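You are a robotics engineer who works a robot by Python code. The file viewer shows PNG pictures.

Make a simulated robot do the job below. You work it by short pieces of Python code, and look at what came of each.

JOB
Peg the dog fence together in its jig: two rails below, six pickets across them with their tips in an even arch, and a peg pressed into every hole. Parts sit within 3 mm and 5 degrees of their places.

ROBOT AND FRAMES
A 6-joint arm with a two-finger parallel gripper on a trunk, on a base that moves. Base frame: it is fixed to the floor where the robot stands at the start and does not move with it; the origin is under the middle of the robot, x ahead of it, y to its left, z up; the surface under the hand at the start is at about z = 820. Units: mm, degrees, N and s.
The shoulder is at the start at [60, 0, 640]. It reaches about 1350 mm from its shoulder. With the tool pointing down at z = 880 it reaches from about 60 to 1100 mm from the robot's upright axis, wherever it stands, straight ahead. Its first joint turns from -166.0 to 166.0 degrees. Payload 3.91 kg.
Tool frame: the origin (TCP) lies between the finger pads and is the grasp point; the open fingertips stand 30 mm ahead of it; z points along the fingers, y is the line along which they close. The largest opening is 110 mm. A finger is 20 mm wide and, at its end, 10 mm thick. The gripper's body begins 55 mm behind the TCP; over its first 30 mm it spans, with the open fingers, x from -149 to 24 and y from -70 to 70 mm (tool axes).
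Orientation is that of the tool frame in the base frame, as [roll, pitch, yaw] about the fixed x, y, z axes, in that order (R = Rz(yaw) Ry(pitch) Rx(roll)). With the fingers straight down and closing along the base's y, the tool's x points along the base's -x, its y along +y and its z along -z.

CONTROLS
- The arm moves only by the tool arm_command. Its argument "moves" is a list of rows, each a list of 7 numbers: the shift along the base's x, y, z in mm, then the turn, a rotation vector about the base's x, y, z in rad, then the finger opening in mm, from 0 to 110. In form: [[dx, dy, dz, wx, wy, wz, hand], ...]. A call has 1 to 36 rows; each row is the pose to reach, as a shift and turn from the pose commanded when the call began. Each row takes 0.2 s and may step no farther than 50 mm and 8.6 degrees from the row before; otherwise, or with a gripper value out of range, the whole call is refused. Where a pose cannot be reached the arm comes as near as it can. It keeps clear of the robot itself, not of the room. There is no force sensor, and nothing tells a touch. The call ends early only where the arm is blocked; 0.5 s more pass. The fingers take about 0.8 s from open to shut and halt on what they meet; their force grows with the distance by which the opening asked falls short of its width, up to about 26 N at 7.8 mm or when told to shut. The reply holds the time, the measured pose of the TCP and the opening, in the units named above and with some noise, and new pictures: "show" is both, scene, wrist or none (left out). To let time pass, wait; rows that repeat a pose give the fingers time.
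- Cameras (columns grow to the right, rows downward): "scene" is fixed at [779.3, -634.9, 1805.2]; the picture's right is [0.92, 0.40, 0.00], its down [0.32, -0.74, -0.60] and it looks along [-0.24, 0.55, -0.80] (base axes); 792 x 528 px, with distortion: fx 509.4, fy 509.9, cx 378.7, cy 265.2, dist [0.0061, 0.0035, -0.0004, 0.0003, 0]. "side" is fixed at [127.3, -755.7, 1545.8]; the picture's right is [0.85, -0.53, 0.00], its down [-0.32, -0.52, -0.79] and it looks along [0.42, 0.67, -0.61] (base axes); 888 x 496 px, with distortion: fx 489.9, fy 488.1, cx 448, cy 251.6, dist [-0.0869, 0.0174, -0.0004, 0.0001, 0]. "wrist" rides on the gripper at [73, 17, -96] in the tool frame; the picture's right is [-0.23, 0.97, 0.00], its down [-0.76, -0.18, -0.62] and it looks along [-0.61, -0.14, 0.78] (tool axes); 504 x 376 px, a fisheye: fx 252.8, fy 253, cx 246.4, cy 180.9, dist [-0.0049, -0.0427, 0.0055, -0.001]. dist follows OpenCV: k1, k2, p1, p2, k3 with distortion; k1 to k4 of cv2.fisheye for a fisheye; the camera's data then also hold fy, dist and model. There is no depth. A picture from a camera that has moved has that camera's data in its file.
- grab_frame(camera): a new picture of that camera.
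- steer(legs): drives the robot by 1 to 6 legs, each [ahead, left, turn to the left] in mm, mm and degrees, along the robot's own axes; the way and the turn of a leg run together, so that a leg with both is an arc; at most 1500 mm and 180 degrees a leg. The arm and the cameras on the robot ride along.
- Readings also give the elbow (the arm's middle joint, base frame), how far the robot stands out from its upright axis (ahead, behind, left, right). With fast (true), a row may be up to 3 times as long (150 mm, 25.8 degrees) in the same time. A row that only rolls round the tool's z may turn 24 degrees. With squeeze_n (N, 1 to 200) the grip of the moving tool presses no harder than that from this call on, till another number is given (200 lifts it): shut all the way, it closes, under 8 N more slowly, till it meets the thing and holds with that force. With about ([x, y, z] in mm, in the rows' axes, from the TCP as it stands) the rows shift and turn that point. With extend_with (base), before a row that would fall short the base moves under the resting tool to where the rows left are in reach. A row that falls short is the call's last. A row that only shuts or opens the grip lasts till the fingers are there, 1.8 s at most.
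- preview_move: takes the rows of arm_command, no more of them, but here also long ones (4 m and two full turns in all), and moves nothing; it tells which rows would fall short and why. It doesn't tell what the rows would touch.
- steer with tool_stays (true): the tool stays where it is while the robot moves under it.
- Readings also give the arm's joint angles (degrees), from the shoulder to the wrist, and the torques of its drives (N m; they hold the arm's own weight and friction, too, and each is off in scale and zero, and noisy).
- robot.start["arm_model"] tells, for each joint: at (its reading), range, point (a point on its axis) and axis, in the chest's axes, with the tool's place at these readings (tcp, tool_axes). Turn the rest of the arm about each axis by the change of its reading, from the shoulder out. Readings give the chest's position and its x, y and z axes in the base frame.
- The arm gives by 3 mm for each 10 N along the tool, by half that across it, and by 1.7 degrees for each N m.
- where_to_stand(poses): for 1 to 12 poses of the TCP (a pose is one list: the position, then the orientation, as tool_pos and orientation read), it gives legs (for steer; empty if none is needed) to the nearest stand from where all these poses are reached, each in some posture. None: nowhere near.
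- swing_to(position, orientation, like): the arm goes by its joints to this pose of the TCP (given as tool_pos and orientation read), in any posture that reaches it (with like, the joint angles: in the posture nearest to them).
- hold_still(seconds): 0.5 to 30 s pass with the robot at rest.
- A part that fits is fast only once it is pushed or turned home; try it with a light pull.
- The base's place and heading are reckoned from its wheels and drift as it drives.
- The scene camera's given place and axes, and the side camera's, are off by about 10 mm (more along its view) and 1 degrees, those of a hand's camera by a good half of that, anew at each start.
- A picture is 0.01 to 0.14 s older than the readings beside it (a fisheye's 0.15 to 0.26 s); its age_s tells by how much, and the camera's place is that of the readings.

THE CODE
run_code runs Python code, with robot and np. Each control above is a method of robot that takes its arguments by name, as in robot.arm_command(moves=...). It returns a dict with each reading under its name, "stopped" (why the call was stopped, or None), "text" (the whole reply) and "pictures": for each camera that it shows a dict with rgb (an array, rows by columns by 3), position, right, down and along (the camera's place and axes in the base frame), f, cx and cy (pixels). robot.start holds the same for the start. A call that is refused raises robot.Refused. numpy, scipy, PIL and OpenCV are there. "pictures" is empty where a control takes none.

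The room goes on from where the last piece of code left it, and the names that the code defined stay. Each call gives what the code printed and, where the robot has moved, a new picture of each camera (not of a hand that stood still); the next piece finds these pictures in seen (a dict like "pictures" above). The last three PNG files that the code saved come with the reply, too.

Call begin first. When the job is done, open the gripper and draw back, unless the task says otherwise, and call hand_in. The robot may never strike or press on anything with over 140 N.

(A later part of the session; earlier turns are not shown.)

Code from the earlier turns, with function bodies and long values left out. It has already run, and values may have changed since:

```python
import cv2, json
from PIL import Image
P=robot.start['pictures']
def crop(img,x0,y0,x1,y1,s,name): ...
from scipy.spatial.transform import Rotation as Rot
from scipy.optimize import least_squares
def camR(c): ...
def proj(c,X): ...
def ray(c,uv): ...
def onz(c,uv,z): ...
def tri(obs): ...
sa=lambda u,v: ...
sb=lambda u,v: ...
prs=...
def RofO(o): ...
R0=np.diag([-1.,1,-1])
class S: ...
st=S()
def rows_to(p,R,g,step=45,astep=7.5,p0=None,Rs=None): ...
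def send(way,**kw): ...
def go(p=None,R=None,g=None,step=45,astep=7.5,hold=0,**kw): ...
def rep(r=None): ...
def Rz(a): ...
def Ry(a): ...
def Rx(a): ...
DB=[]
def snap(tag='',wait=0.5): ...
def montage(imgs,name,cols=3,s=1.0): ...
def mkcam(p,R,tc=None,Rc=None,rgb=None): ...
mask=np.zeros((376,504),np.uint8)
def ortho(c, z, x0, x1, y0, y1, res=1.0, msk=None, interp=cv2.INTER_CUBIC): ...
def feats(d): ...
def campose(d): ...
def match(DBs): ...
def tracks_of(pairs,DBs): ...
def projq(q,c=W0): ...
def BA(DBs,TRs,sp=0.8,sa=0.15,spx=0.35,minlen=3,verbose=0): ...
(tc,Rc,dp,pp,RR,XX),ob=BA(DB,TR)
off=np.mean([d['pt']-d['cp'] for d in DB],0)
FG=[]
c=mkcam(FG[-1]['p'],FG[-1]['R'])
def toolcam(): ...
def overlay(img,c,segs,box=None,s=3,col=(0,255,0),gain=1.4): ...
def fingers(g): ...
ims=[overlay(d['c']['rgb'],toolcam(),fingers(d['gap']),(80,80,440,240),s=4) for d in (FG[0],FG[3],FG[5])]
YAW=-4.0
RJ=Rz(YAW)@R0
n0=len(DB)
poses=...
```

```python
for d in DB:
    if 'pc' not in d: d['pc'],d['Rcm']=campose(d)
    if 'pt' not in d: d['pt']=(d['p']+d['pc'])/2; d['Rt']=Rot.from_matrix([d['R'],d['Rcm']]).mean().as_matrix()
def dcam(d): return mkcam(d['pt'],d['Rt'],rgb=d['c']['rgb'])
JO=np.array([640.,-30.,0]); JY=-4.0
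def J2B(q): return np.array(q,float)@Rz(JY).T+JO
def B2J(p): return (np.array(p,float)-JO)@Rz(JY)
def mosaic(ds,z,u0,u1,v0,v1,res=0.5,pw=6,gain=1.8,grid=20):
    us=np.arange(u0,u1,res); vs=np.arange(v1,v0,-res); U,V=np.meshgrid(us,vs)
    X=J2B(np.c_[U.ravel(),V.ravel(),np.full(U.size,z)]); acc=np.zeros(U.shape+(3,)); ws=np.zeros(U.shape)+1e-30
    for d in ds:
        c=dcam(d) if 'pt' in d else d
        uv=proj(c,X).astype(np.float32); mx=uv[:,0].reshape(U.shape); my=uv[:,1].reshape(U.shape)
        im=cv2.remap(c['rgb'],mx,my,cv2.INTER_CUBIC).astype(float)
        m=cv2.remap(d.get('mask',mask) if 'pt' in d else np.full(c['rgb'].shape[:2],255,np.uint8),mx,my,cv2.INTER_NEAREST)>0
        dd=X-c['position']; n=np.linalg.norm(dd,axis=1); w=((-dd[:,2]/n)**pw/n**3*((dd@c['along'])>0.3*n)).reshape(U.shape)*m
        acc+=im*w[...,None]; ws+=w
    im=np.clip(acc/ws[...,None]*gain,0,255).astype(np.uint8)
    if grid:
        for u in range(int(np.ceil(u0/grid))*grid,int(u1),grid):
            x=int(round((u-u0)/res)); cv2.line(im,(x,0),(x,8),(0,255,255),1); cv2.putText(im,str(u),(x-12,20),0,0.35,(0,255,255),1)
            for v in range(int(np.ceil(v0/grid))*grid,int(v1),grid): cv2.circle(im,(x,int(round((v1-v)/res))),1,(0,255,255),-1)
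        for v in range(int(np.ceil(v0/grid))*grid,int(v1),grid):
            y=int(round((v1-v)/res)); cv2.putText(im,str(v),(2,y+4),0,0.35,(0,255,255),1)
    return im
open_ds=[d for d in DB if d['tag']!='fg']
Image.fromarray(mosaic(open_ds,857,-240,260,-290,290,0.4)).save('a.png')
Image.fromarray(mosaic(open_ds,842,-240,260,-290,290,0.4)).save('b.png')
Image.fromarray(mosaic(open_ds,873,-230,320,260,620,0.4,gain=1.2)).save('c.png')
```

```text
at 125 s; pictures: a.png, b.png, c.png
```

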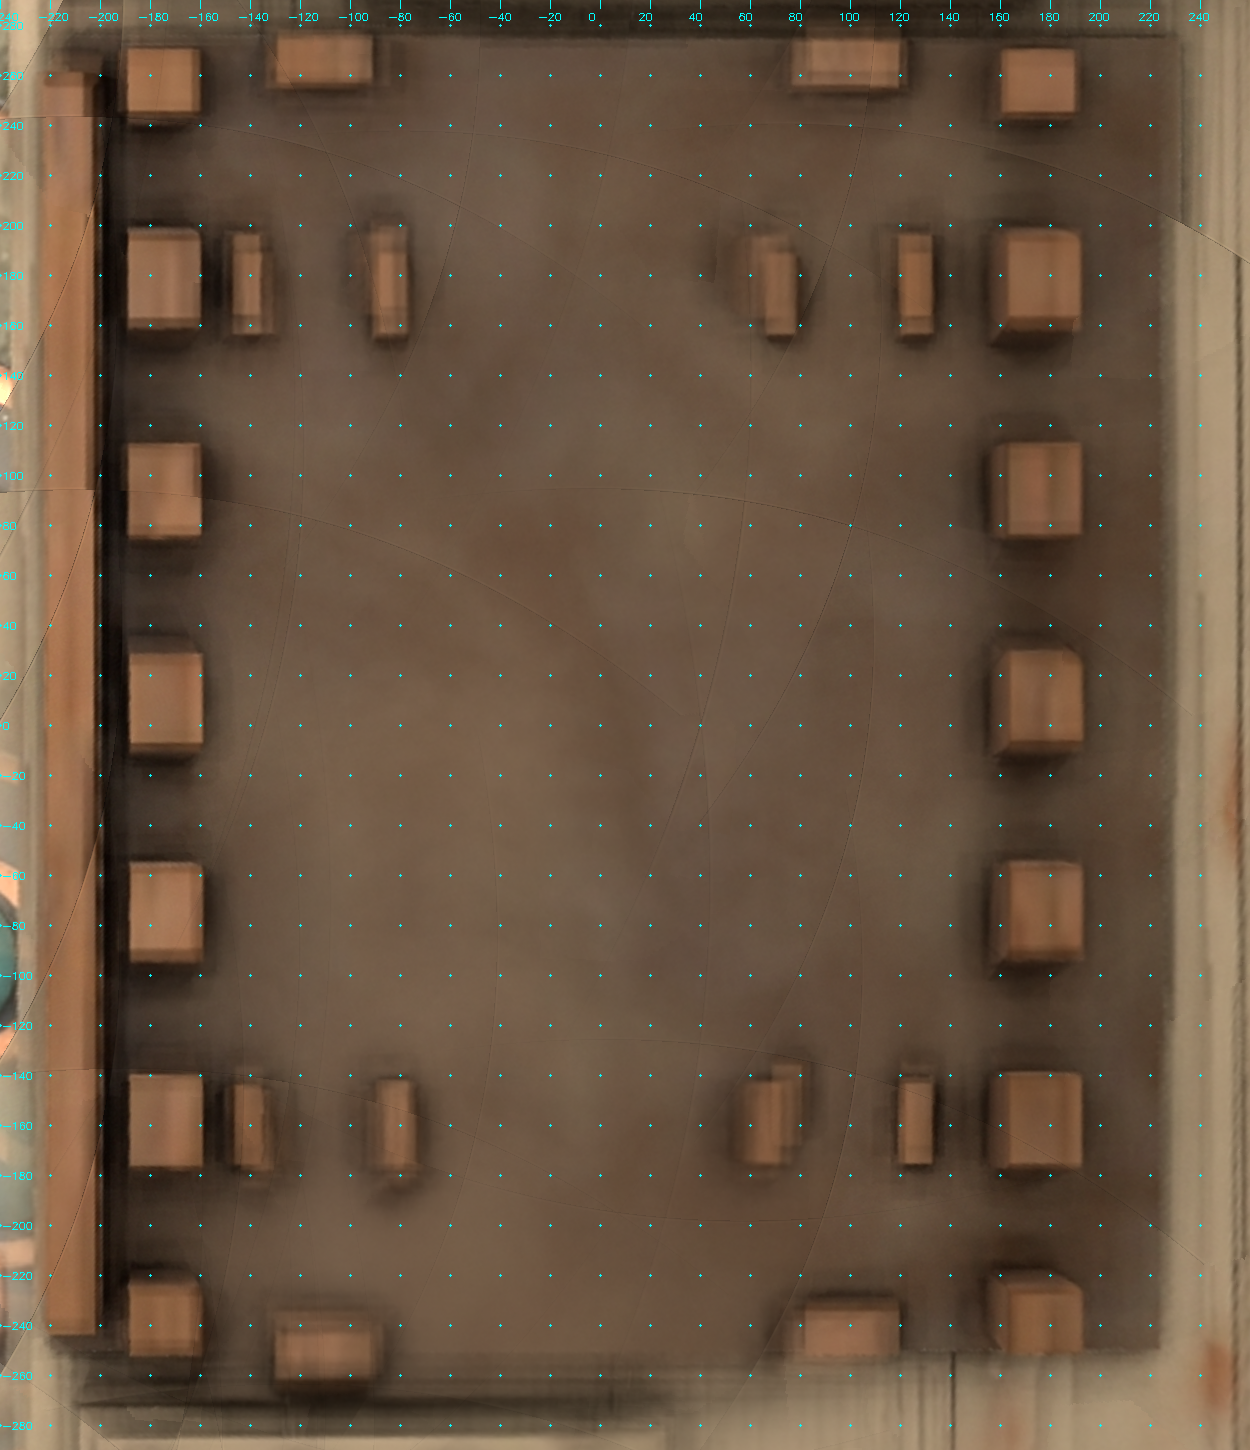

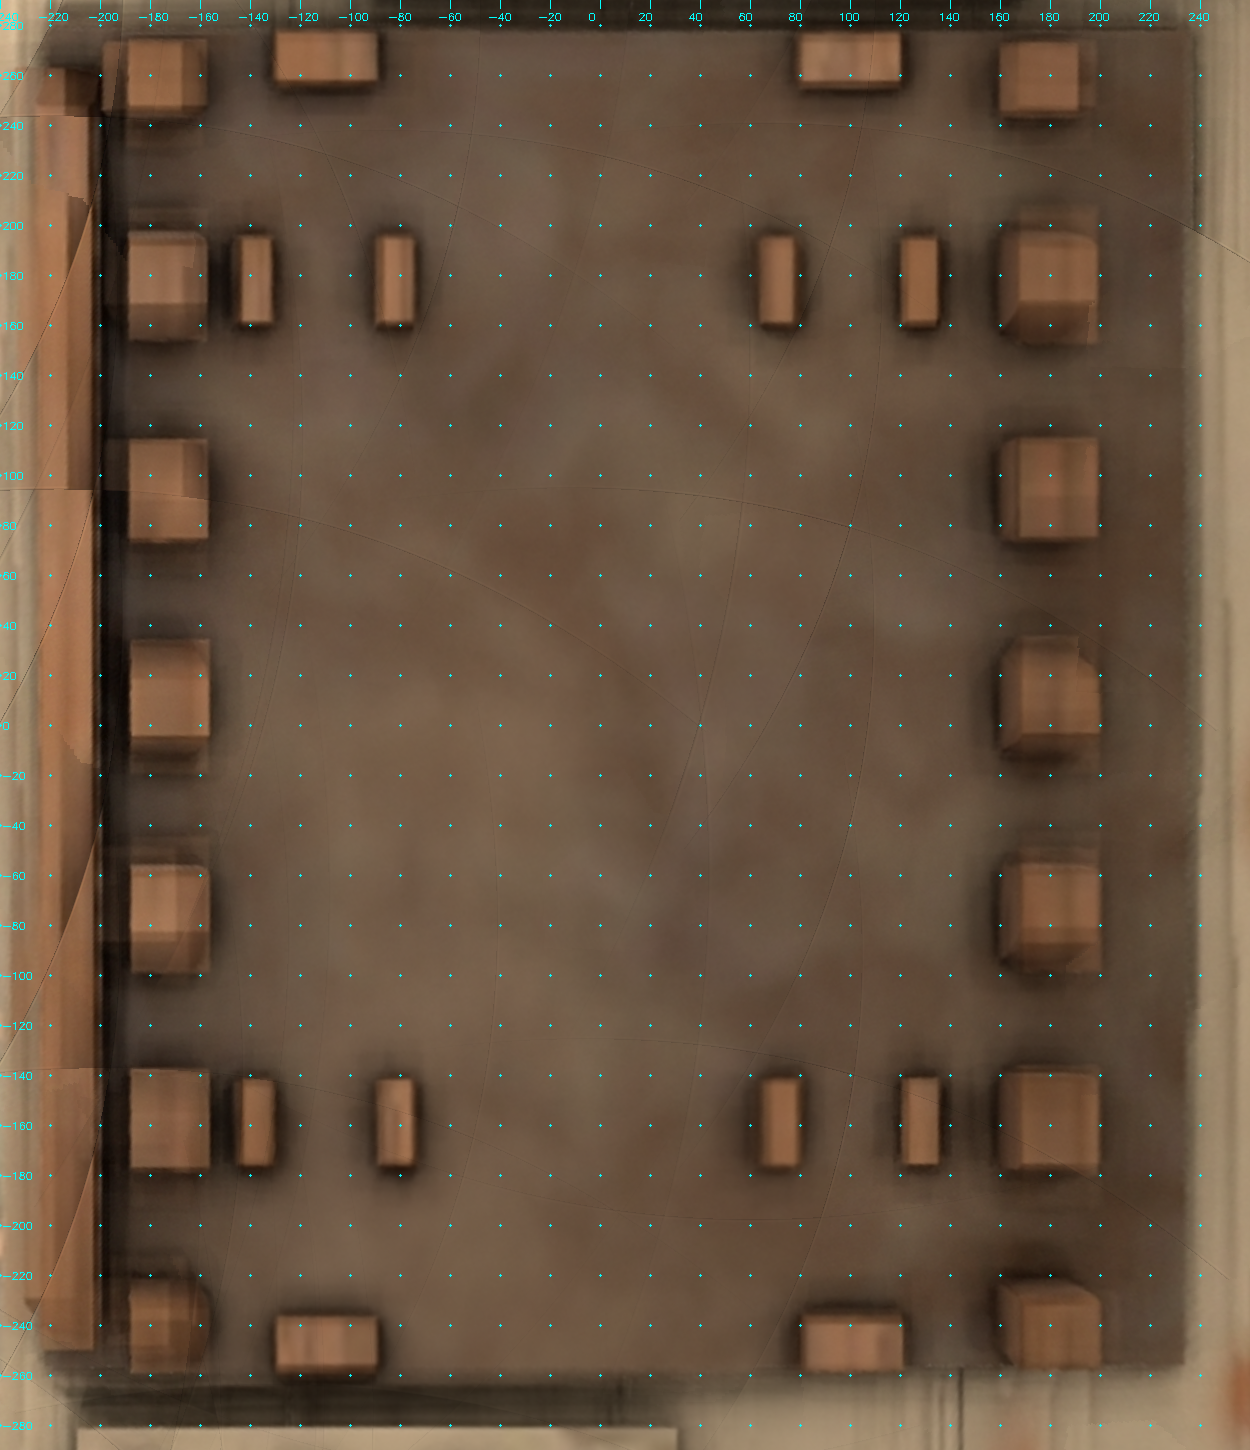

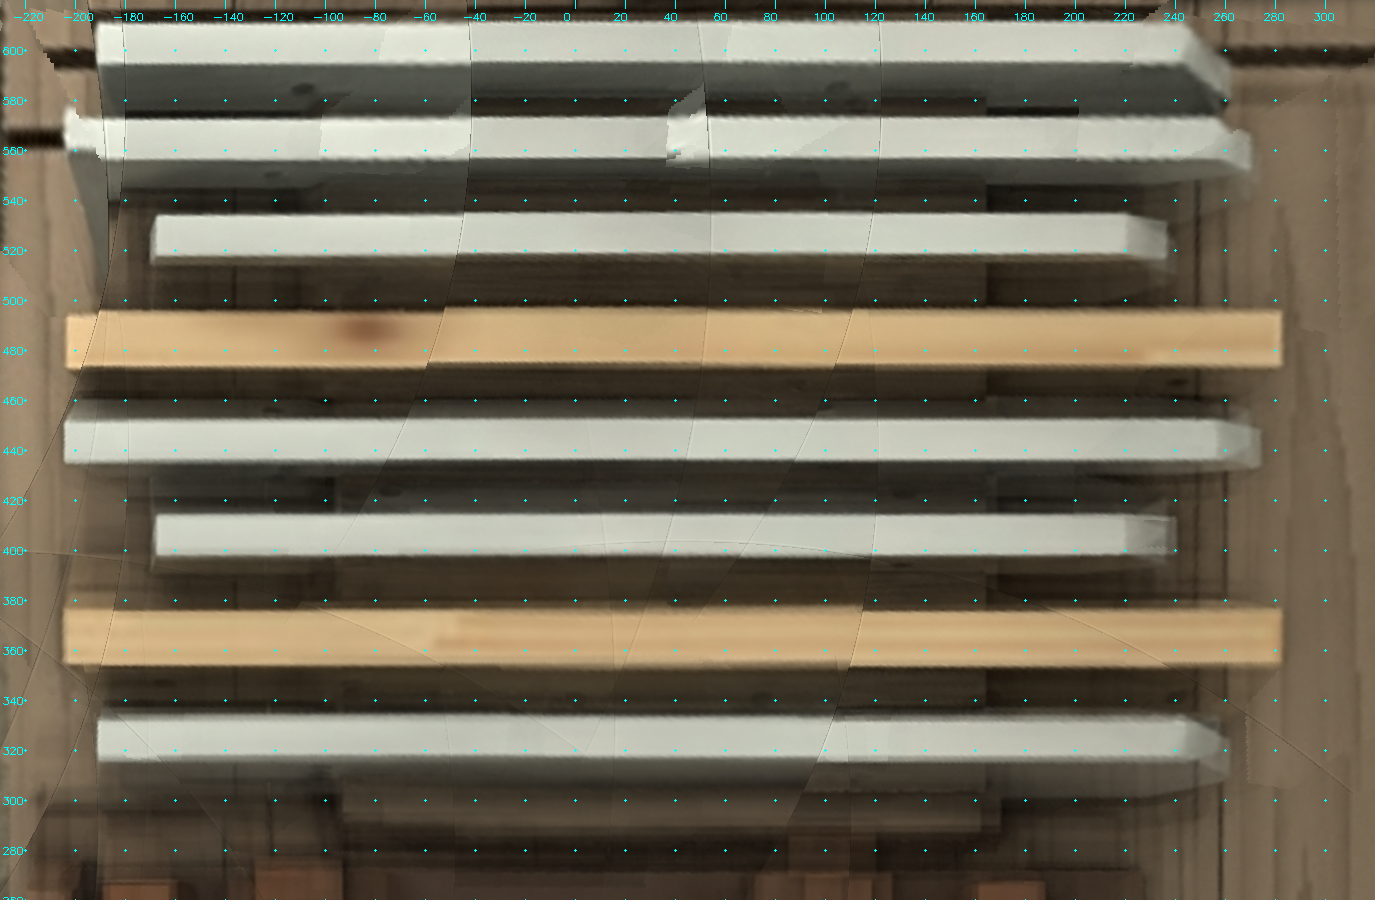

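```python
from scipy.ndimage import map_coordinates, gaussian_filter, gaussian_filter1d
def prep(d):
    if 'fl' not in d: d['fl']=d['c']['rgb'].astype(np.float32)
    return d['fl']
def edge_search(img,uv,nrm,rng,pol=0,minmag=2.0):
    s=np.arange(-rng-1,rng+1.01,0.25); tg=np.c_[-nrm[:,1],nrm[:,0]]
    prof=0
    for t in (-1,0,1):
        Pn=uv[:,None,:]+nrm[:,None,:]*s[None,:,None]+t*tg[:,None,:]
        prof=prof+cv2.remap(img,Pn[...,0].astype(np.float32),Pn[...,1].astype(np.float32),cv2.INTER_CUBIC)/3
    g=gaussian_filter1d(prof,2.0,axis=1,order=1,mode='nearest')*4
    if callable(pol): mag=pol(g)
    elif pol==0: mag=np.sqrt((g**2).mean(2))
    else: mag=pol*g.mean(2)
    w=np.exp(-0.5*(s/(rng*1.0))**2); mm=mag*w; mm[:,:4]=-1e9; mm[:,-4:]=-1e9
    # local maxima of mag only
    lm=np.zeros_like(mag,bool); lm[:,1:-1]=(mag[:,1:-1]>=mag[:,:-2])&(mag[:,1:-1]>mag[:,2:]); mm[~lm]=-1e9
    k=np.clip(mm.argmax(1),1,len(s)-2); i=np.arange(len(k)); a,b,c_=mag[i,k-1],mag[i,k],mag[i,k+1]
    off=s[k]+0.25*0.5*(a-c_)/np.minimum(a-2*b+c_,-1e-6)
    ok=(mm[i,k]>-1e8)&(b>minmag)
    return off,b,ok
def occluded(C,X,boxes):
    # boxes: list of (center,R,half) in base frame
    occ=np.zeros(len(X),bool)
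    for ce,R,h in boxes:
        o=(C-ce)@R; e=(X-ce)@R; dv=e-o; dv=np.where(np.abs(dv)<1e-9,1e-9,dv)
        hh=h-0.4
        t1=(-hh-o)/dv; t2=(hh-o)/dv; tn=np.minimum(t1,t2).max(1); tf=np.maximum(t1,t2).min(1)
        occ|=(tn<tf)&(tn<0.999)&(tf>0)
    return occ
def fit(model,th0,sig,ds,rngs=(4,3,2,1.5,1.5),sp=0.4,sa=0.08,maxd=330,upd=False,verbose=True,spx=0.5,minmag=2.0,fix=()):
    """model(th)-> X(N,3) points, T(N,3) point a bit along the edge, I(N,3) point inside, pol(N), boxes"""
    names=list(th0); x0=np.array([th0[k] for k in names],float); sg=np.array([sig.get(k,sig.get('*',3)) for k in names],float)
    x=x0.copy(); n=len(ds); dp=np.zeros((n,6)); m=len(x)
    def cam(i,dpi):
        d=ds[i]
        return mkcam(d['pt']+dpi[:3],Rot.from_rotvec(np.radians(dpi[3:])).as_matrix()@d['Rt'])
    for rng in rngs:
        X,T,I,pol,boxes=model(dict(zip(names,x))); obs=[]
        for i,d in enumerate(ds):
            c=cam(i,dp[i]); dd=X-c['position']; dist=np.linalg.norm(dd,axis=1)
            idx=np.where((dist<maxd)&((dd@c['along'])>0.5*dist))[0]
            if len(idx)==0: obs.append(None); continue
            uv=proj(c,X[idx]); ok=(uv[:,0]>5)&(uv[:,0]<498)&(uv[:,1]>4)&(uv[:,1]<370)
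            idx=idx[ok]; uv=uv[ok]; mk=d.get('mask',mask); ok=mk[uv[:,1].astype(int),uv[:,0].astype(int)]>0
            idx=idx[ok]; uv=uv[ok]
            if len(idx): ok=~occluded(c['position'],X[idx],boxes); idx=idx[ok]; uv=uv[ok]
            if len(idx)<3: obs.append(None); continue
            tg=proj(c,T[idx])-uv; tg/=np.linalg.norm(tg,axis=1)[:,None]; nr=np.c_[-tg[:,1],tg[:,0]]
            sgn=np.sign(((proj(c,I[idx])-uv)*nr).sum(1)); nr*=sgn[:,None]   # normal points inside
            off=np.zeros(len(idx)); mag=off.copy(); ok=np.zeros(len(idx),bool)
            for pv in set(pol[idx]):
                k=pol[idx]==pv; off[k],mag[k],ok[k]=edge_search(prep(d),uv[k],nr[k],rng,POL.get(pv,pv),minmag)
            obs.append((idx[ok],(uv+nr*off[:,None])[ok],nr[ok],np.minimum(1,mag[ok]/(4*minmag))))
        for it in range(3):
            X=model(dict(zip(names,x)))[0]; dX=[]
            for k in range(m):
                y=x.copy(); y[k]+=1e-3; dX.append((model(dict(zip(names,y)))[0]-X)/1e-3)
            dX=np.array(dX); N=m+6*n; H=np.zeros((N,N)); b=np.zeros(N); allr=[]
            for i,o in enumerate(obs):
                if o is None or len(o[0])==0: continue
                idx,u,nr,wt=o; c=cam(i,dp[i]); u0=proj(c,X[idx]); r=((u0-u)*nr).sum(1); allr.append(r)
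                G=np.stack([((proj(c,X[idx]+1e-3*np.eye(3)[k])-u0)*nr).sum(1)/1e-3 for k in range(3)],1)
                Jt=np.einsum('knj,nj->nk',dX[:,idx],G); Jp=np.c_[-G,-np.radians(1)*np.cross(X[idx]-(ds[i]['pt']+dp[i,:3]),G)]
                w=wt/(1+(r/(0.3*rng))**2)/spx**2/3; J=np.c_[Jt,Jp]; ii=np.r_[np.arange(m),m+6*i+np.arange(6)]
                H[np.ix_(ii,ii)]+=J.T@(J*w[:,None]); b[ii]+=J.T@(w*r)
            pw=1/np.r_[sg,np.tile([sp]*3+[sa]*3,n)]**2; cur=np.r_[x-x0,dp.ravel()]
            dx=-np.linalg.solve(H+np.diag(pw),b+pw*cur); x+=dx[:m]; dp+=dx[m:].reshape(n,6)
    sd=np.sqrt(np.diag(np.linalg.inv(H+np.diag(pw))))[:m]; r=np.concatenate(allr) if allr else np.zeros(1)
    if verbose: print('n',len(r),'med %.2f'%np.median(np.abs(r)),' '.join('%s=%.2f(%.2f)'%(k,v,s) for k,v,s,s0 in zip(names,x,sd,sg) if s0>0.01))
    if upd:
        for i,d in enumerate(ds): d['pt']=d['pt']+dp[i,:3]; d['Rt']=Rot.from_rotvec(np.radians(dp[i,3:])).as_matrix()@d['Rt']
    fit.dp=dp; fit.obs=obs
    return dict(zip(names,x))
POL={}
def poly_pts(V,ns,inward,closed=True,skip=(),margin=2.0):
    X=[];T=[];I=[]
    for k in range(len(V) if closed else len(V)-1):
        if k in skip: continue
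        a,b=V[k],V[(k+1)%len(V)]; L=np.linalg.norm(b-a); t=(b-a)/L; nn=ns[k]
        s=np.linspace(margin,L-margin,nn)[:,None] if nn>1 else np.array([[L/2]])
        x=a+t*s; nrm=inward-x; nrm=nrm-(nrm@t)[:,None]*t; nrm/=np.linalg.norm(nrm,axis=1)[:,None]
        X.append(x);T.append(x+t*0.5);I.append(x+nrm*0.5)
    return np.concatenate(X),np.concatenate(T),np.concatenate(I)
def jig_boxes(t):
    B=[]
    for uc in (t['ub0'],t['ub1']):
        for k in range(-2,3): B.append((uc-t['bl']/2,uc+t['bl']/2,k*t['pitch']-t['bw']/2,k*t['pitch']+t['bw']/2,t['zb'],(6,7)))
        for s in (1,-1):
            a=s*(3*t['pitch']-t['bw']/2); b=a+s*t['ow']; B.append((uc-t['bl']/2,uc+t['bl']/2,min(a,b),max(a,b),t['zb'],(6,5)))
    for uc in (-t['rs']/2,t['rs']/2):
        for s in (1,-1):
            for s2 in (1,-1):
                a=uc+s2*t['rw']/2; b=a+s2*t['sw']; B.append((min(a,b),max(a,b),s*2*t['pitch']-t['sl']/2,s*2*t['pitch']+t['sl']/2,t['zs'],(3,7)))
            a=s*t['rl']/2; b=a+s*t['ew']; B.append((uc-t['el']/2,uc+t['el']/2,min(a,b),max(a,b),t['ze'],(8,4)))
    B.append((t['uf']-t['fw'],t['uf'],-t['fl']/2,t['fl']/2,t['zf'],(3,60)))
    return B
def jig_model(t):
    R=Rz(t['yaw'])@Rx(t['tx'])@Ry(t['ty']); O=np.array([t['x'],t['y'],840]); Xs=[];bx=[]
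    for u0,u1,v0,v1,z,(nu,nv) in jig_boxes(t):
        V=np.array([[u0,v0,z-840],[u1,v0,z-840],[u1,v1,z-840],[u0,v1,z-840]])@R.T+O
        Xs.append(poly_pts(V,[nu,nv,nu,nv],V.mean(0))); bx.append((V.mean(0)-[0,0,(z-828)/2],R,np.array([(u1-u0)/2,(v1-v0)/2,(z-828)/2])))
    X,T,I=[np.concatenate([a[k] for a in Xs]) for k in range(3)]
    return X,T,I,np.ones(len(X),int),bx
o=J2B([-5,10,0])
jt=dict(x=o[0],y=o[1],yaw=-3.92,tx=0,ty=0,ub0=-169,ub1=181,bl=30,bw=37,pitch=84,ow=26,zb=860,rs=210,rw=42,sw=14,sl=36,zs=843,rl=494,ew=20,el=40,ze=845,uf=-197,fw=19,fl=505,zf=862)
jds=[d for d in DB if d['tag']!='fg']
jt=fit(jig_model,jt,{'*':3,'yaw':0.3,'tx':0.2,'ty':0.2},jds,rngs=(5,4,3,2,2,1.5,1.5))
jt=fit(jig_model,jt,{'*':3,'yaw':0.3,'tx':0.2,'ty':0.2},jds,rngs=(3,2,1.5,1.5))
def jig_segs(t):
    R=Rz(t['yaw'])@Rx(t['tx'])@Ry(t['ty']); O=np.array([t['x'],t['y'],840])
    return [np.array([[u0,v0,z-840],[u1,v0,z-840],[u1,v1,z-840],[u0,v1,z-840],[u0,v0,z-840]])@R.T+O for u0,u1,v0,v1,z,_ in jig_boxes(t)]
def adj(d,dp): return mkcam(d['pt']+dp[:3],Rot.from_rotvec(np.radians(dp[3:])).as_matrix()@d['Rt'])
ims=[]
for k in (42,39,33,51):
    i=[id(x) for x in jds].index(id(DB[k])); ims.append(overlay(DB[k]['c']['rgb'],adj(DB[k],fit.dp[i]),jig_segs(jt),(60,0,460,200),s=2.4,gain=2.2))
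montage(ims,'a.png',cols=2)
```

```text
n 4191 med 0.12 x=635.98(0.08) y=-20.28(0.08) yaw=-3.94(0.01) tx=0.01(0.03) ty=-0.01(0.03) ub0=-170.05(0.10) ub1=179.98(0.10) bl=27.94(0.06) bw=33.94(0.08) pitch=84.11(0.04) ow=23.06(0.14) zb=863.80(0.12) rs=210.03(0.13) rw=45.16(0.11) sw=11.47(0.08) sl=34.09(0.11) zs=845.62(0.14) rl=495.48(0.19) ew=18.61(0.09) el=40.03(0.12) ze=845.79(0.14) uf=-197.51(0.13) fw=18.07(0.30) fl=500.52(0.51) zf=863.89(0.28)
n 4188 med 0.12 x=635.98(0.08) y=-20.28(0.08) yaw=-3.94(0.01) tx=0.01(0.03) ty=-0.01(0.03) ub0=-170.05(0.10) ub1=179.98(0.10) bl=27.94(0.06) bw=33.93(0.08) pitch=84.11(0.04) ow=23.03(0.14) zb=863.81(0.12) rs=210.02(0.13) rw=45.16(0.11) sw=11.47(0.08) sl=34.09(0.11) zs=845.63(0.14) rl=495.47(0.19) ew=18.60(0.09) el=40.03(0.12) ze=845.80(0.14) uf=-197.51(0.13) fw=17.40(0.22) fl=500.33(0.50) zf=863.89(0.28)
at 125 s; pictures: a.png
```

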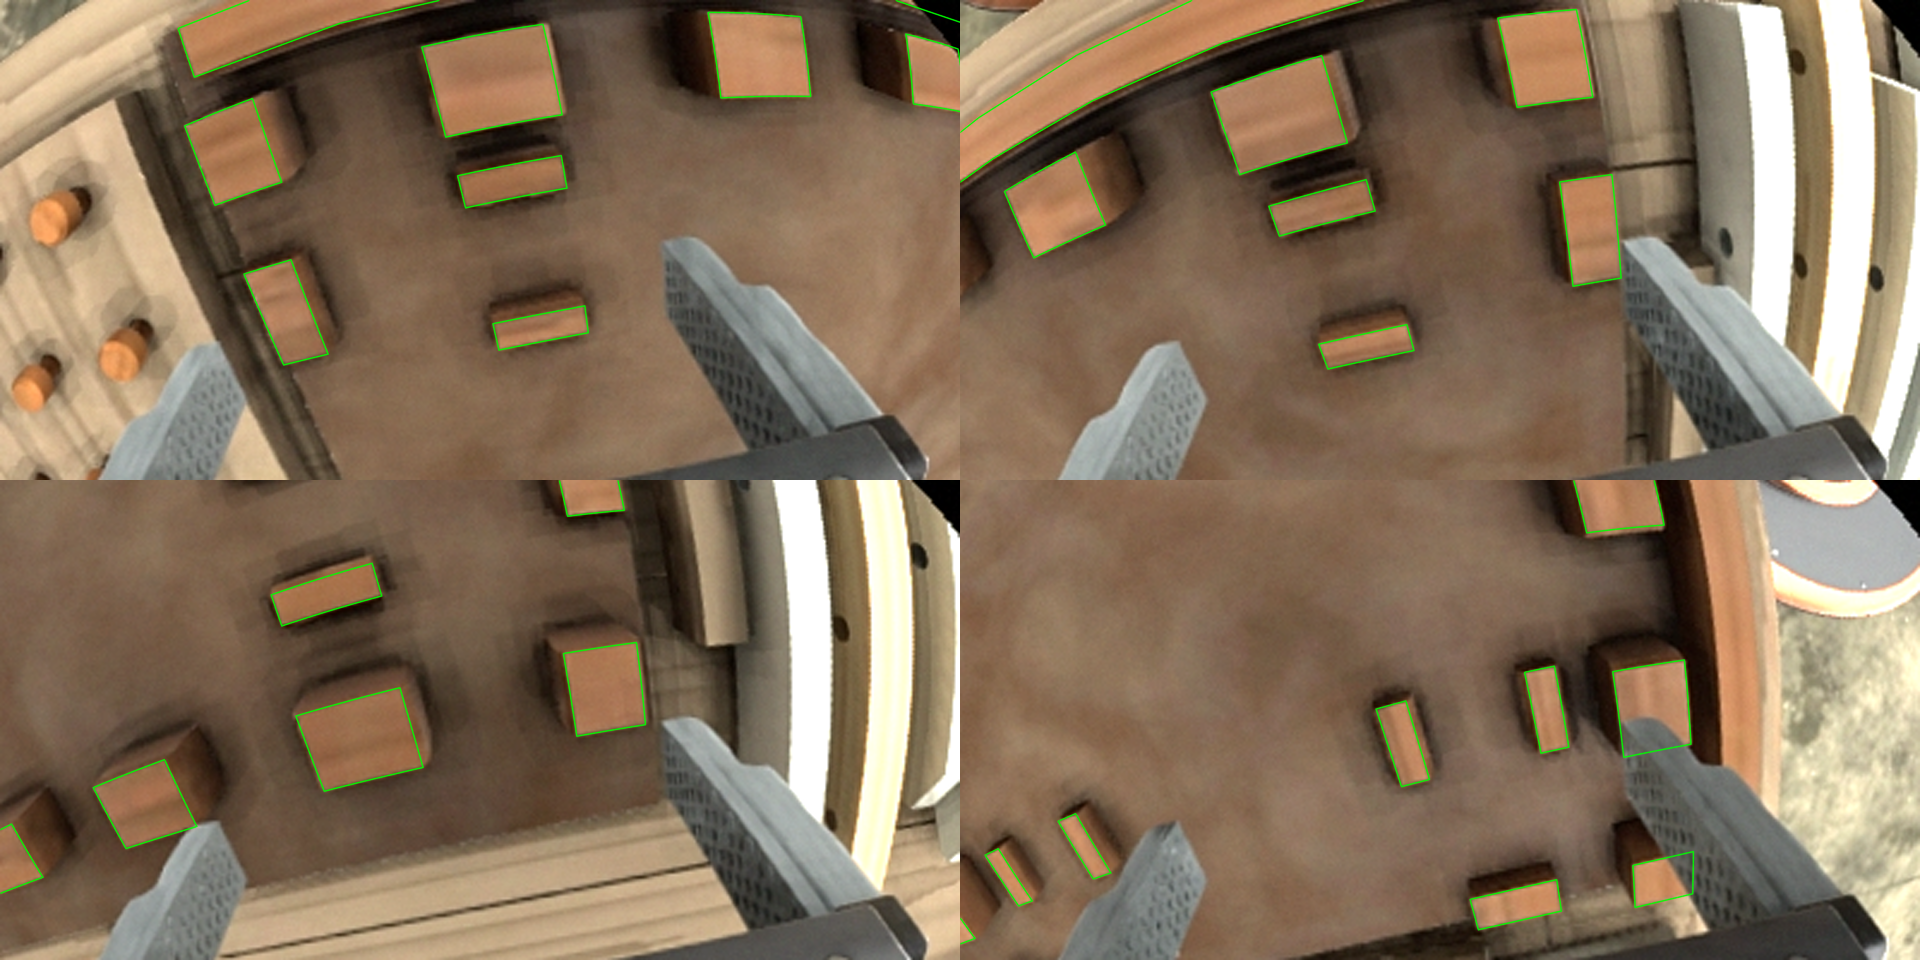

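```python
jt=fit(jig_model,jt,{'*':0.3,'yaw':0.03,'tx':0.02,'ty':0.02},jds,rngs=(3,2,1.5,1.5),upd=True,verbose=False)
JO_old=JO.copy(); JO=np.array([jt['x'],jt['y'],0]); JY=jt['yaw']; RJ=Rz(JY)@R0
rk0=[(-191,243,325,16),(-204,282,365,21),(-168,220,406,16),(-204,256,444,16),(-204,282,485,21),(-168,220,526,16),(-204,256,565,16),(-191,243,603,16)]
rt={}
for i,(a,b,v,t) in enumerate(rk0): rt.update({f'a{i}':a+5,f'b{i}':b+5,f'v{i}':v-10,f't{i}':t,f'z{i}':873,f'w{i}':0})
def rack_V(t,i):
    a,b,v,th,z,w=[t[k+str(i)] for k in 'abvtzw']; ce=np.array([(a+b)/2,v,z]); L=(b-a)/2
    return J2B(np.array([[-L,-th/2,0],[L,-th/2,0],[L,th/2,0],[-L,th/2,0]])@Rz(w).T+ce),ce,L,th,w
def rack_model(t):
    Xs=[];bx=[]
    for i in range(8):
        V,ce,L,th,w=rack_V(t,i); Xs.append(poly_pts(V,[40,4,40,4],V.mean(0))); bx.append((J2B(ce-[0,0,22]),Rz(JY+w),np.array([L,th/2,22])))
    X,T,I=[np.concatenate([a[k] for a in Xs]) for k in range(3)]
    return X,T,I,np.ones(len(X),int),bx
rds=[d for d in jds if d['p'][1]>100]
rt=fit(rack_model,rt,{'*':3,**{f'w{i}':0.3 for i in range(8)}},rds,rngs=(5,4,3,2,2,1.5,1.5),verbose=False,minmag=4)
for i in range(8): print(i,{k:round(float(rt[k+str(i)]),2) for k in 'abvtzw'},'L',round(rt[f'b{i}']-rt[f'a{i}'],1))
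def planeview(d,O,ex,ey,a0,a1,b0,b1,res=0.4,gain=1.6,grid=10,c=None):
    c=c or dcam(d); A,B=np.meshgrid(np.arange(a0,a1,res),np.arange(b1,b0,-res))
    X=np.array(O)+A.reshape(-1,1)*np.array(ex)+B.reshape(-1,1)*np.array(ey); uv=proj(c,X).astype(np.float32)
    im=cv2.remap(c['rgb'],uv[:,0].reshape(A.shape),uv[:,1].reshape(A.shape),cv2.INTER_CUBIC); im=np.clip(im.astype(float)*gain,0,255).astype(np.uint8)
    if grid:
        for u in range(int(np.ceil(a0/grid))*grid,int(a1),grid):
            x=int(round((u-a0)/res))
            if (u//grid)%2==0: cv2.putText(im,str(u),(x-12,10),0,0.35,(0,255,255),1)
            for v in range(int(np.ceil(b0/grid))*grid,int(b1),grid): cv2.circle(im,(x,int(round((b1-v)/res))),1,(0,255,255),-1)
        for v in range(int(np.ceil(b0/grid))*grid,int(b1),grid): cv2.putText(im,str(v),(2,int(round((b1-v)/res))+4),0,0.35,(0,255,255),1)
    return im
eu=Rz(JY)[:,0]; ev=Rz(JY)[:,1]; ez=np.array([0,0,1.])
ims=[planeview(DB[k],J2B([0,rt['v0']-rt['t0']/2,0]),eu,ez,-220,300,810,890,res=0.33,gain=2) for k in (39,44,33,32,40,8)]
Image.fromarray(np.vstack(ims)).save('a.png')
Image.fromarray(mosaic(open_ds,858,-220,50,-480,-270,0.25,gain=1.5,grid=10)).save('b.png')
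```

```text
0 {'a': -185.99, 'b': 248.33, 'v': 315.14, 't': 16.13, 'z': 874.91, 'w': -0.05} L 434.3
1 {'a': -199.92, 'b': 289.66, 'v': 355.97, 't': 22.22, 'z': 869.91, 'w': -0.04} L 489.6
2 {'a': -162.5, 'b': 224.6, 'v': 396.93, 't': 16.2, 'z': 874.86, 'w': -0.04} L 387.1
3 {'a': -198.87, 'b': 261.17, 'v': 434.9, 't': 16.17, 'z': 874.77, 'w': -0.03} L 460.0
4 {'a': -199.88, 'b': 290.04, 'v': 475.88, 't': 22.41, 'z': 869.58, 'w': -0.04} L 489.9
5 {'a': -162.64, 'b': 224.76, 'v': 516.94, 't': 16.2, 'z': 874.41, 'w': -0.02} L 387.4
6 {'a': -198.99, 'b': 262.75, 'v': 555.07, 't': 16.27, 'z': 874.16, 'w': -0.03} L 461.7
7 {'a': -185.91, 'b': 248.9, 'v': 593.48, 't': 16.22, 'z': 873.65, 'w': -0.03} L 434.8
at 125 s; pictures: a.png, b.png
```

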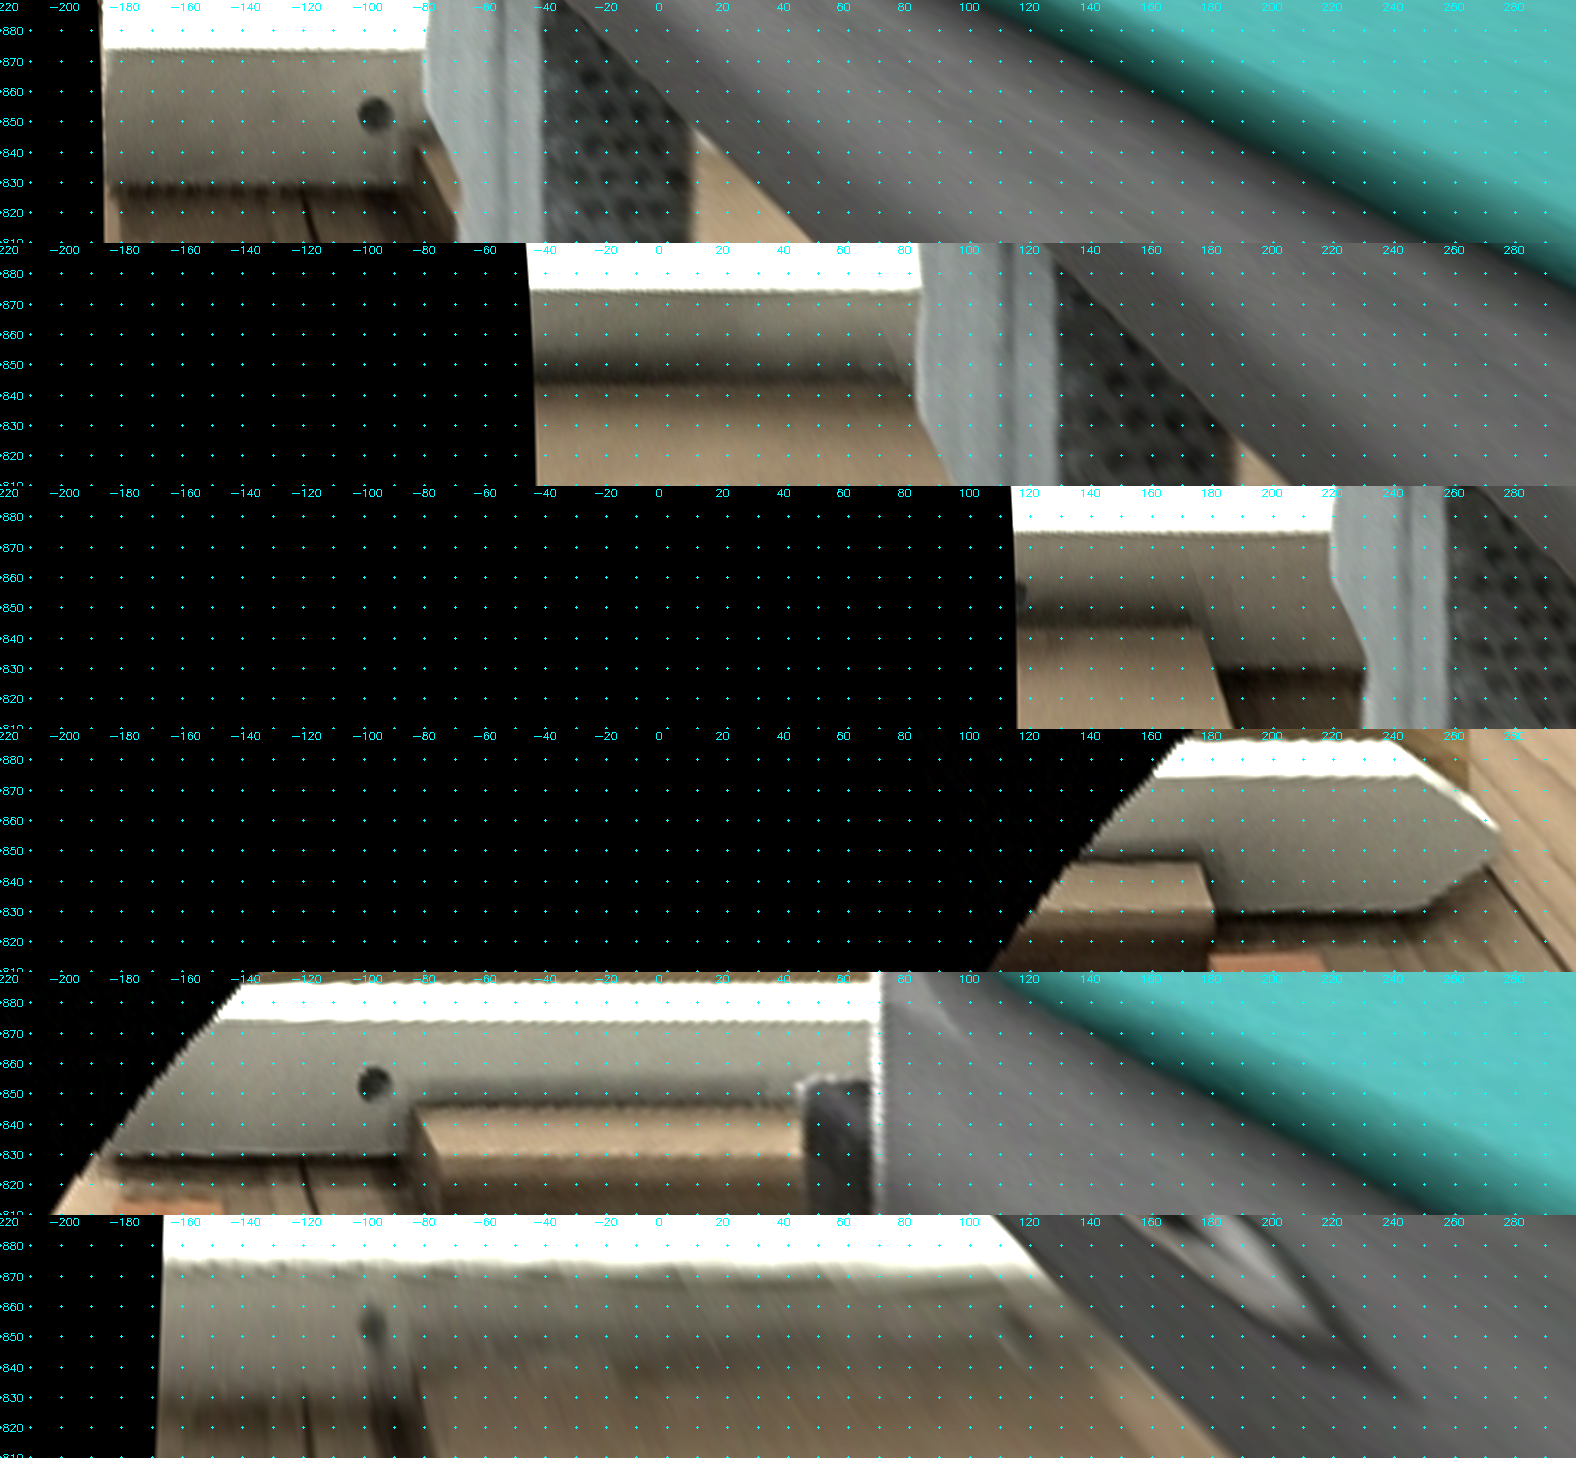

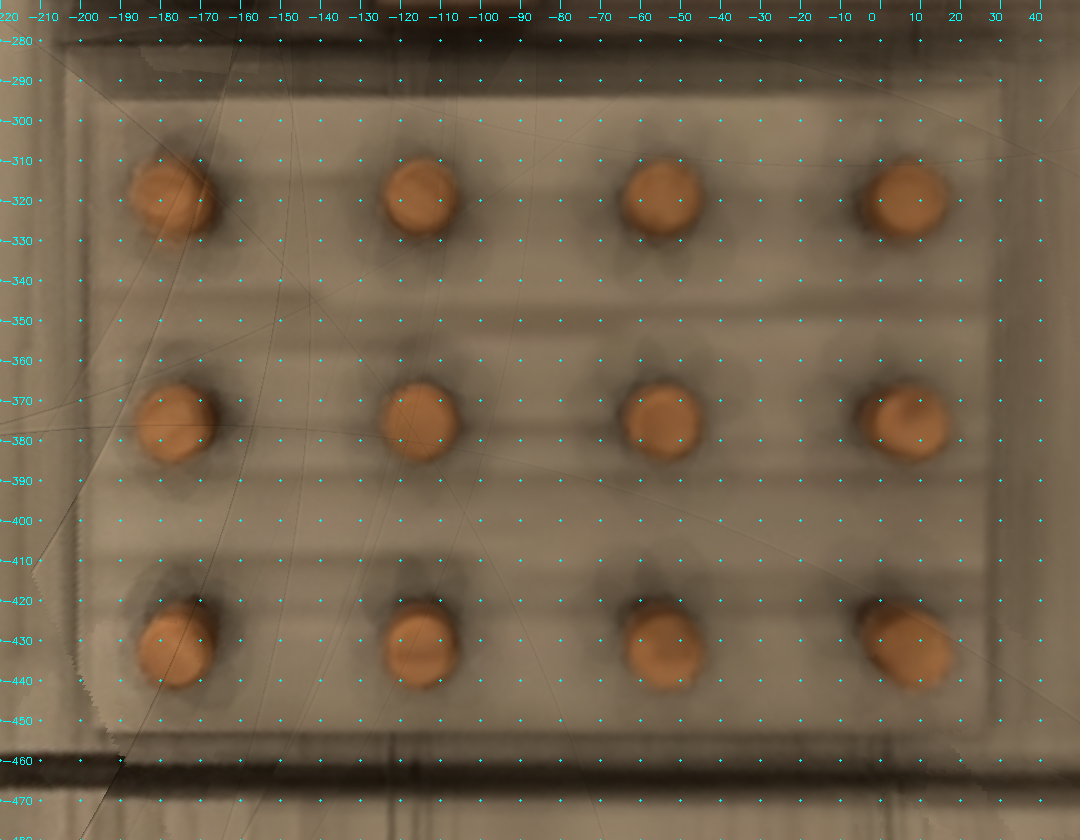

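```python
def calib_fixed(c0):
    X1,T1,I1,p1,b1=jig_model(jt); X2,T2,I2,p2,b2=rack_model(rt)
    X,T,I=np.r_[X1,X2],np.r_[T1,T2],np.r_[I1,I2]; bx=b1+b2; img=c0['rgb'].astype(np.float32)
    def mk(x):
        c=dict(c0); M=camR(c0); u,s,vt=np.linalg.svd(M); M=(u@vt)@Rot.from_rotvec(np.radians(x[3:6])).as_matrix().T
        c.update(position=c0['position']+x[:3],right=M[0],down=M[1],along=M[2]); return c
    nm=c0['name']; f=sa if nm=='scene' else sb; k=0 if nm=='scene' else 1
    pts={'blk far -y':(180,-246.5,863.8),'blk far +y':(180,246.5,863.8),'blk near -y':(-170,-246.5,863.8),'blk near +y':(-170,246.5,863.8),'sb1':(-133.3,-168,845.6),'sb2':(-76.7,-168,845.6),'sb3':(76.7,-168,845.6),'sb4':(133.3,-168,845.6),'p1 hole1':(-96,307,852.5),'p1 hole2':(114,307,852.5)}
    A=J2B(list(pts.values())); U=np.array([f(*prs[q][k]) for q in pts])
    x=least_squares(lambda x:np.r_[(proj(mk(x),A)-U).ravel(),x[:3]/12,x[3:]/1],np.zeros(6)).x
    for rng in (2,1.5,1.2,1.2):
        c=mk(x); ok=~occluded(c['position'],X,bx); uv=proj(c,X[ok]); tg=proj(c,T[ok])-uv; tg/=np.linalg.norm(tg,axis=1)[:,None]; nr=np.c_[-tg[:,1],tg[:,0]]
        nr*=np.sign(((proj(c,I[ok])-uv)*nr).sum(1))[:,None]; off,mag,o2=edge_search(img,uv,nr,rng,1,3)
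        u=(uv+nr*off[:,None])[o2]; n_=nr[o2]; XX_=X[ok][o2]
        s=least_squares(lambda x:np.r_[((proj(mk(x),XX_)-u)*n_).sum(1)/0.5,x[:3]/12,x[3:]/1],x,loss='soft_l1'); x=s.x
    print(nm,x,np.median(np.abs(s.fun))*0.5); c=mk(x); c.pop('rgb'); return c
FC={k:calib_fixed({**P[k],'name':k}) for k in ('scene','side')}
def fixed(k):
    c=dict(FC[k]); c['rgb']=robot.grab_frame(camera=k)['pictures'][k]['rgb']; return c
tcm=toolcam()
for uv in [(423,178),(455,237),(75,240),(57,285),(470,270),(484,310),(43,330)]:
    v=ray(tcm,uv)[0]; print(uv,tcm['position']+v*(24-tcm['position'][0])/v[0])
def tool_segs(p,R,g=110):
    sg=[]
    for z in (-55,-85): sg.append([(24,70,z),(24,-70,z),(-24,-70,z),(-24,70,z),(24,70,z)]); sg.append([(-100,30,z),(-100,-30,z),(-149,-30,z),(-149,30,z),(-100,30,z)])
    sg+=fingers(g); sg.append([(0,0,30),(0,0,-205)])
    return [np.array(s,float)@R.T+p for s in sg]
ims=[]
for p,R in [([600,-200,1150],Rz(-30)@R0),([560,-250,1150],Rz(-30)@Rx(-50)@R0),([560,-250,1150],Rz(-90)@R0)]:
    go(p,R); r=robot.hold_still(seconds=0.5)
    for k in ('scene','side'):
        c=fixed(k); u=proj(c,np.array(r['tool_pos'])+R@[-30,0,-90])[0].astype(int); u=np.clip(u,[130,110],np.array(c['rgb'].shape[1::-1])-[130,110])
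        ims.append(overlay(c['rgb'],c,tool_segs(np.array(r['tool_pos']),RofO(r['orientation'])),(u[0]-130,u[1]-110,u[0]+130,u[1]+110),s=2.5,gain=1.6))
montage([ims[i] for i in (0,2,4,1,3,5)],'a.png',cols=3)
```

```text
scene [-3.15 -0.29 12.11  0.46  0.33 -0.18] 0.09349533859798002
side [-3.56 -4.49 10.72 -0.26 -0.26  0.71] 0.10530408862707978
(423, 178) [ 24.    53.89 -59.07]
(455, 237) [ 24.    52.38 -78.69]
(75, 240) [ 24.   -50.2  -59.89]
(57, 285) [ 24.   -49.79 -77.9 ]
(470, 270) [ 24.    52.23 -87.69]
(484, 310) [ 24.    52.54 -98.29]
(43, 330) [ 24.   -50.38 -94.52]
at 136 s; pictures: scene, wrist, side, a.png
```

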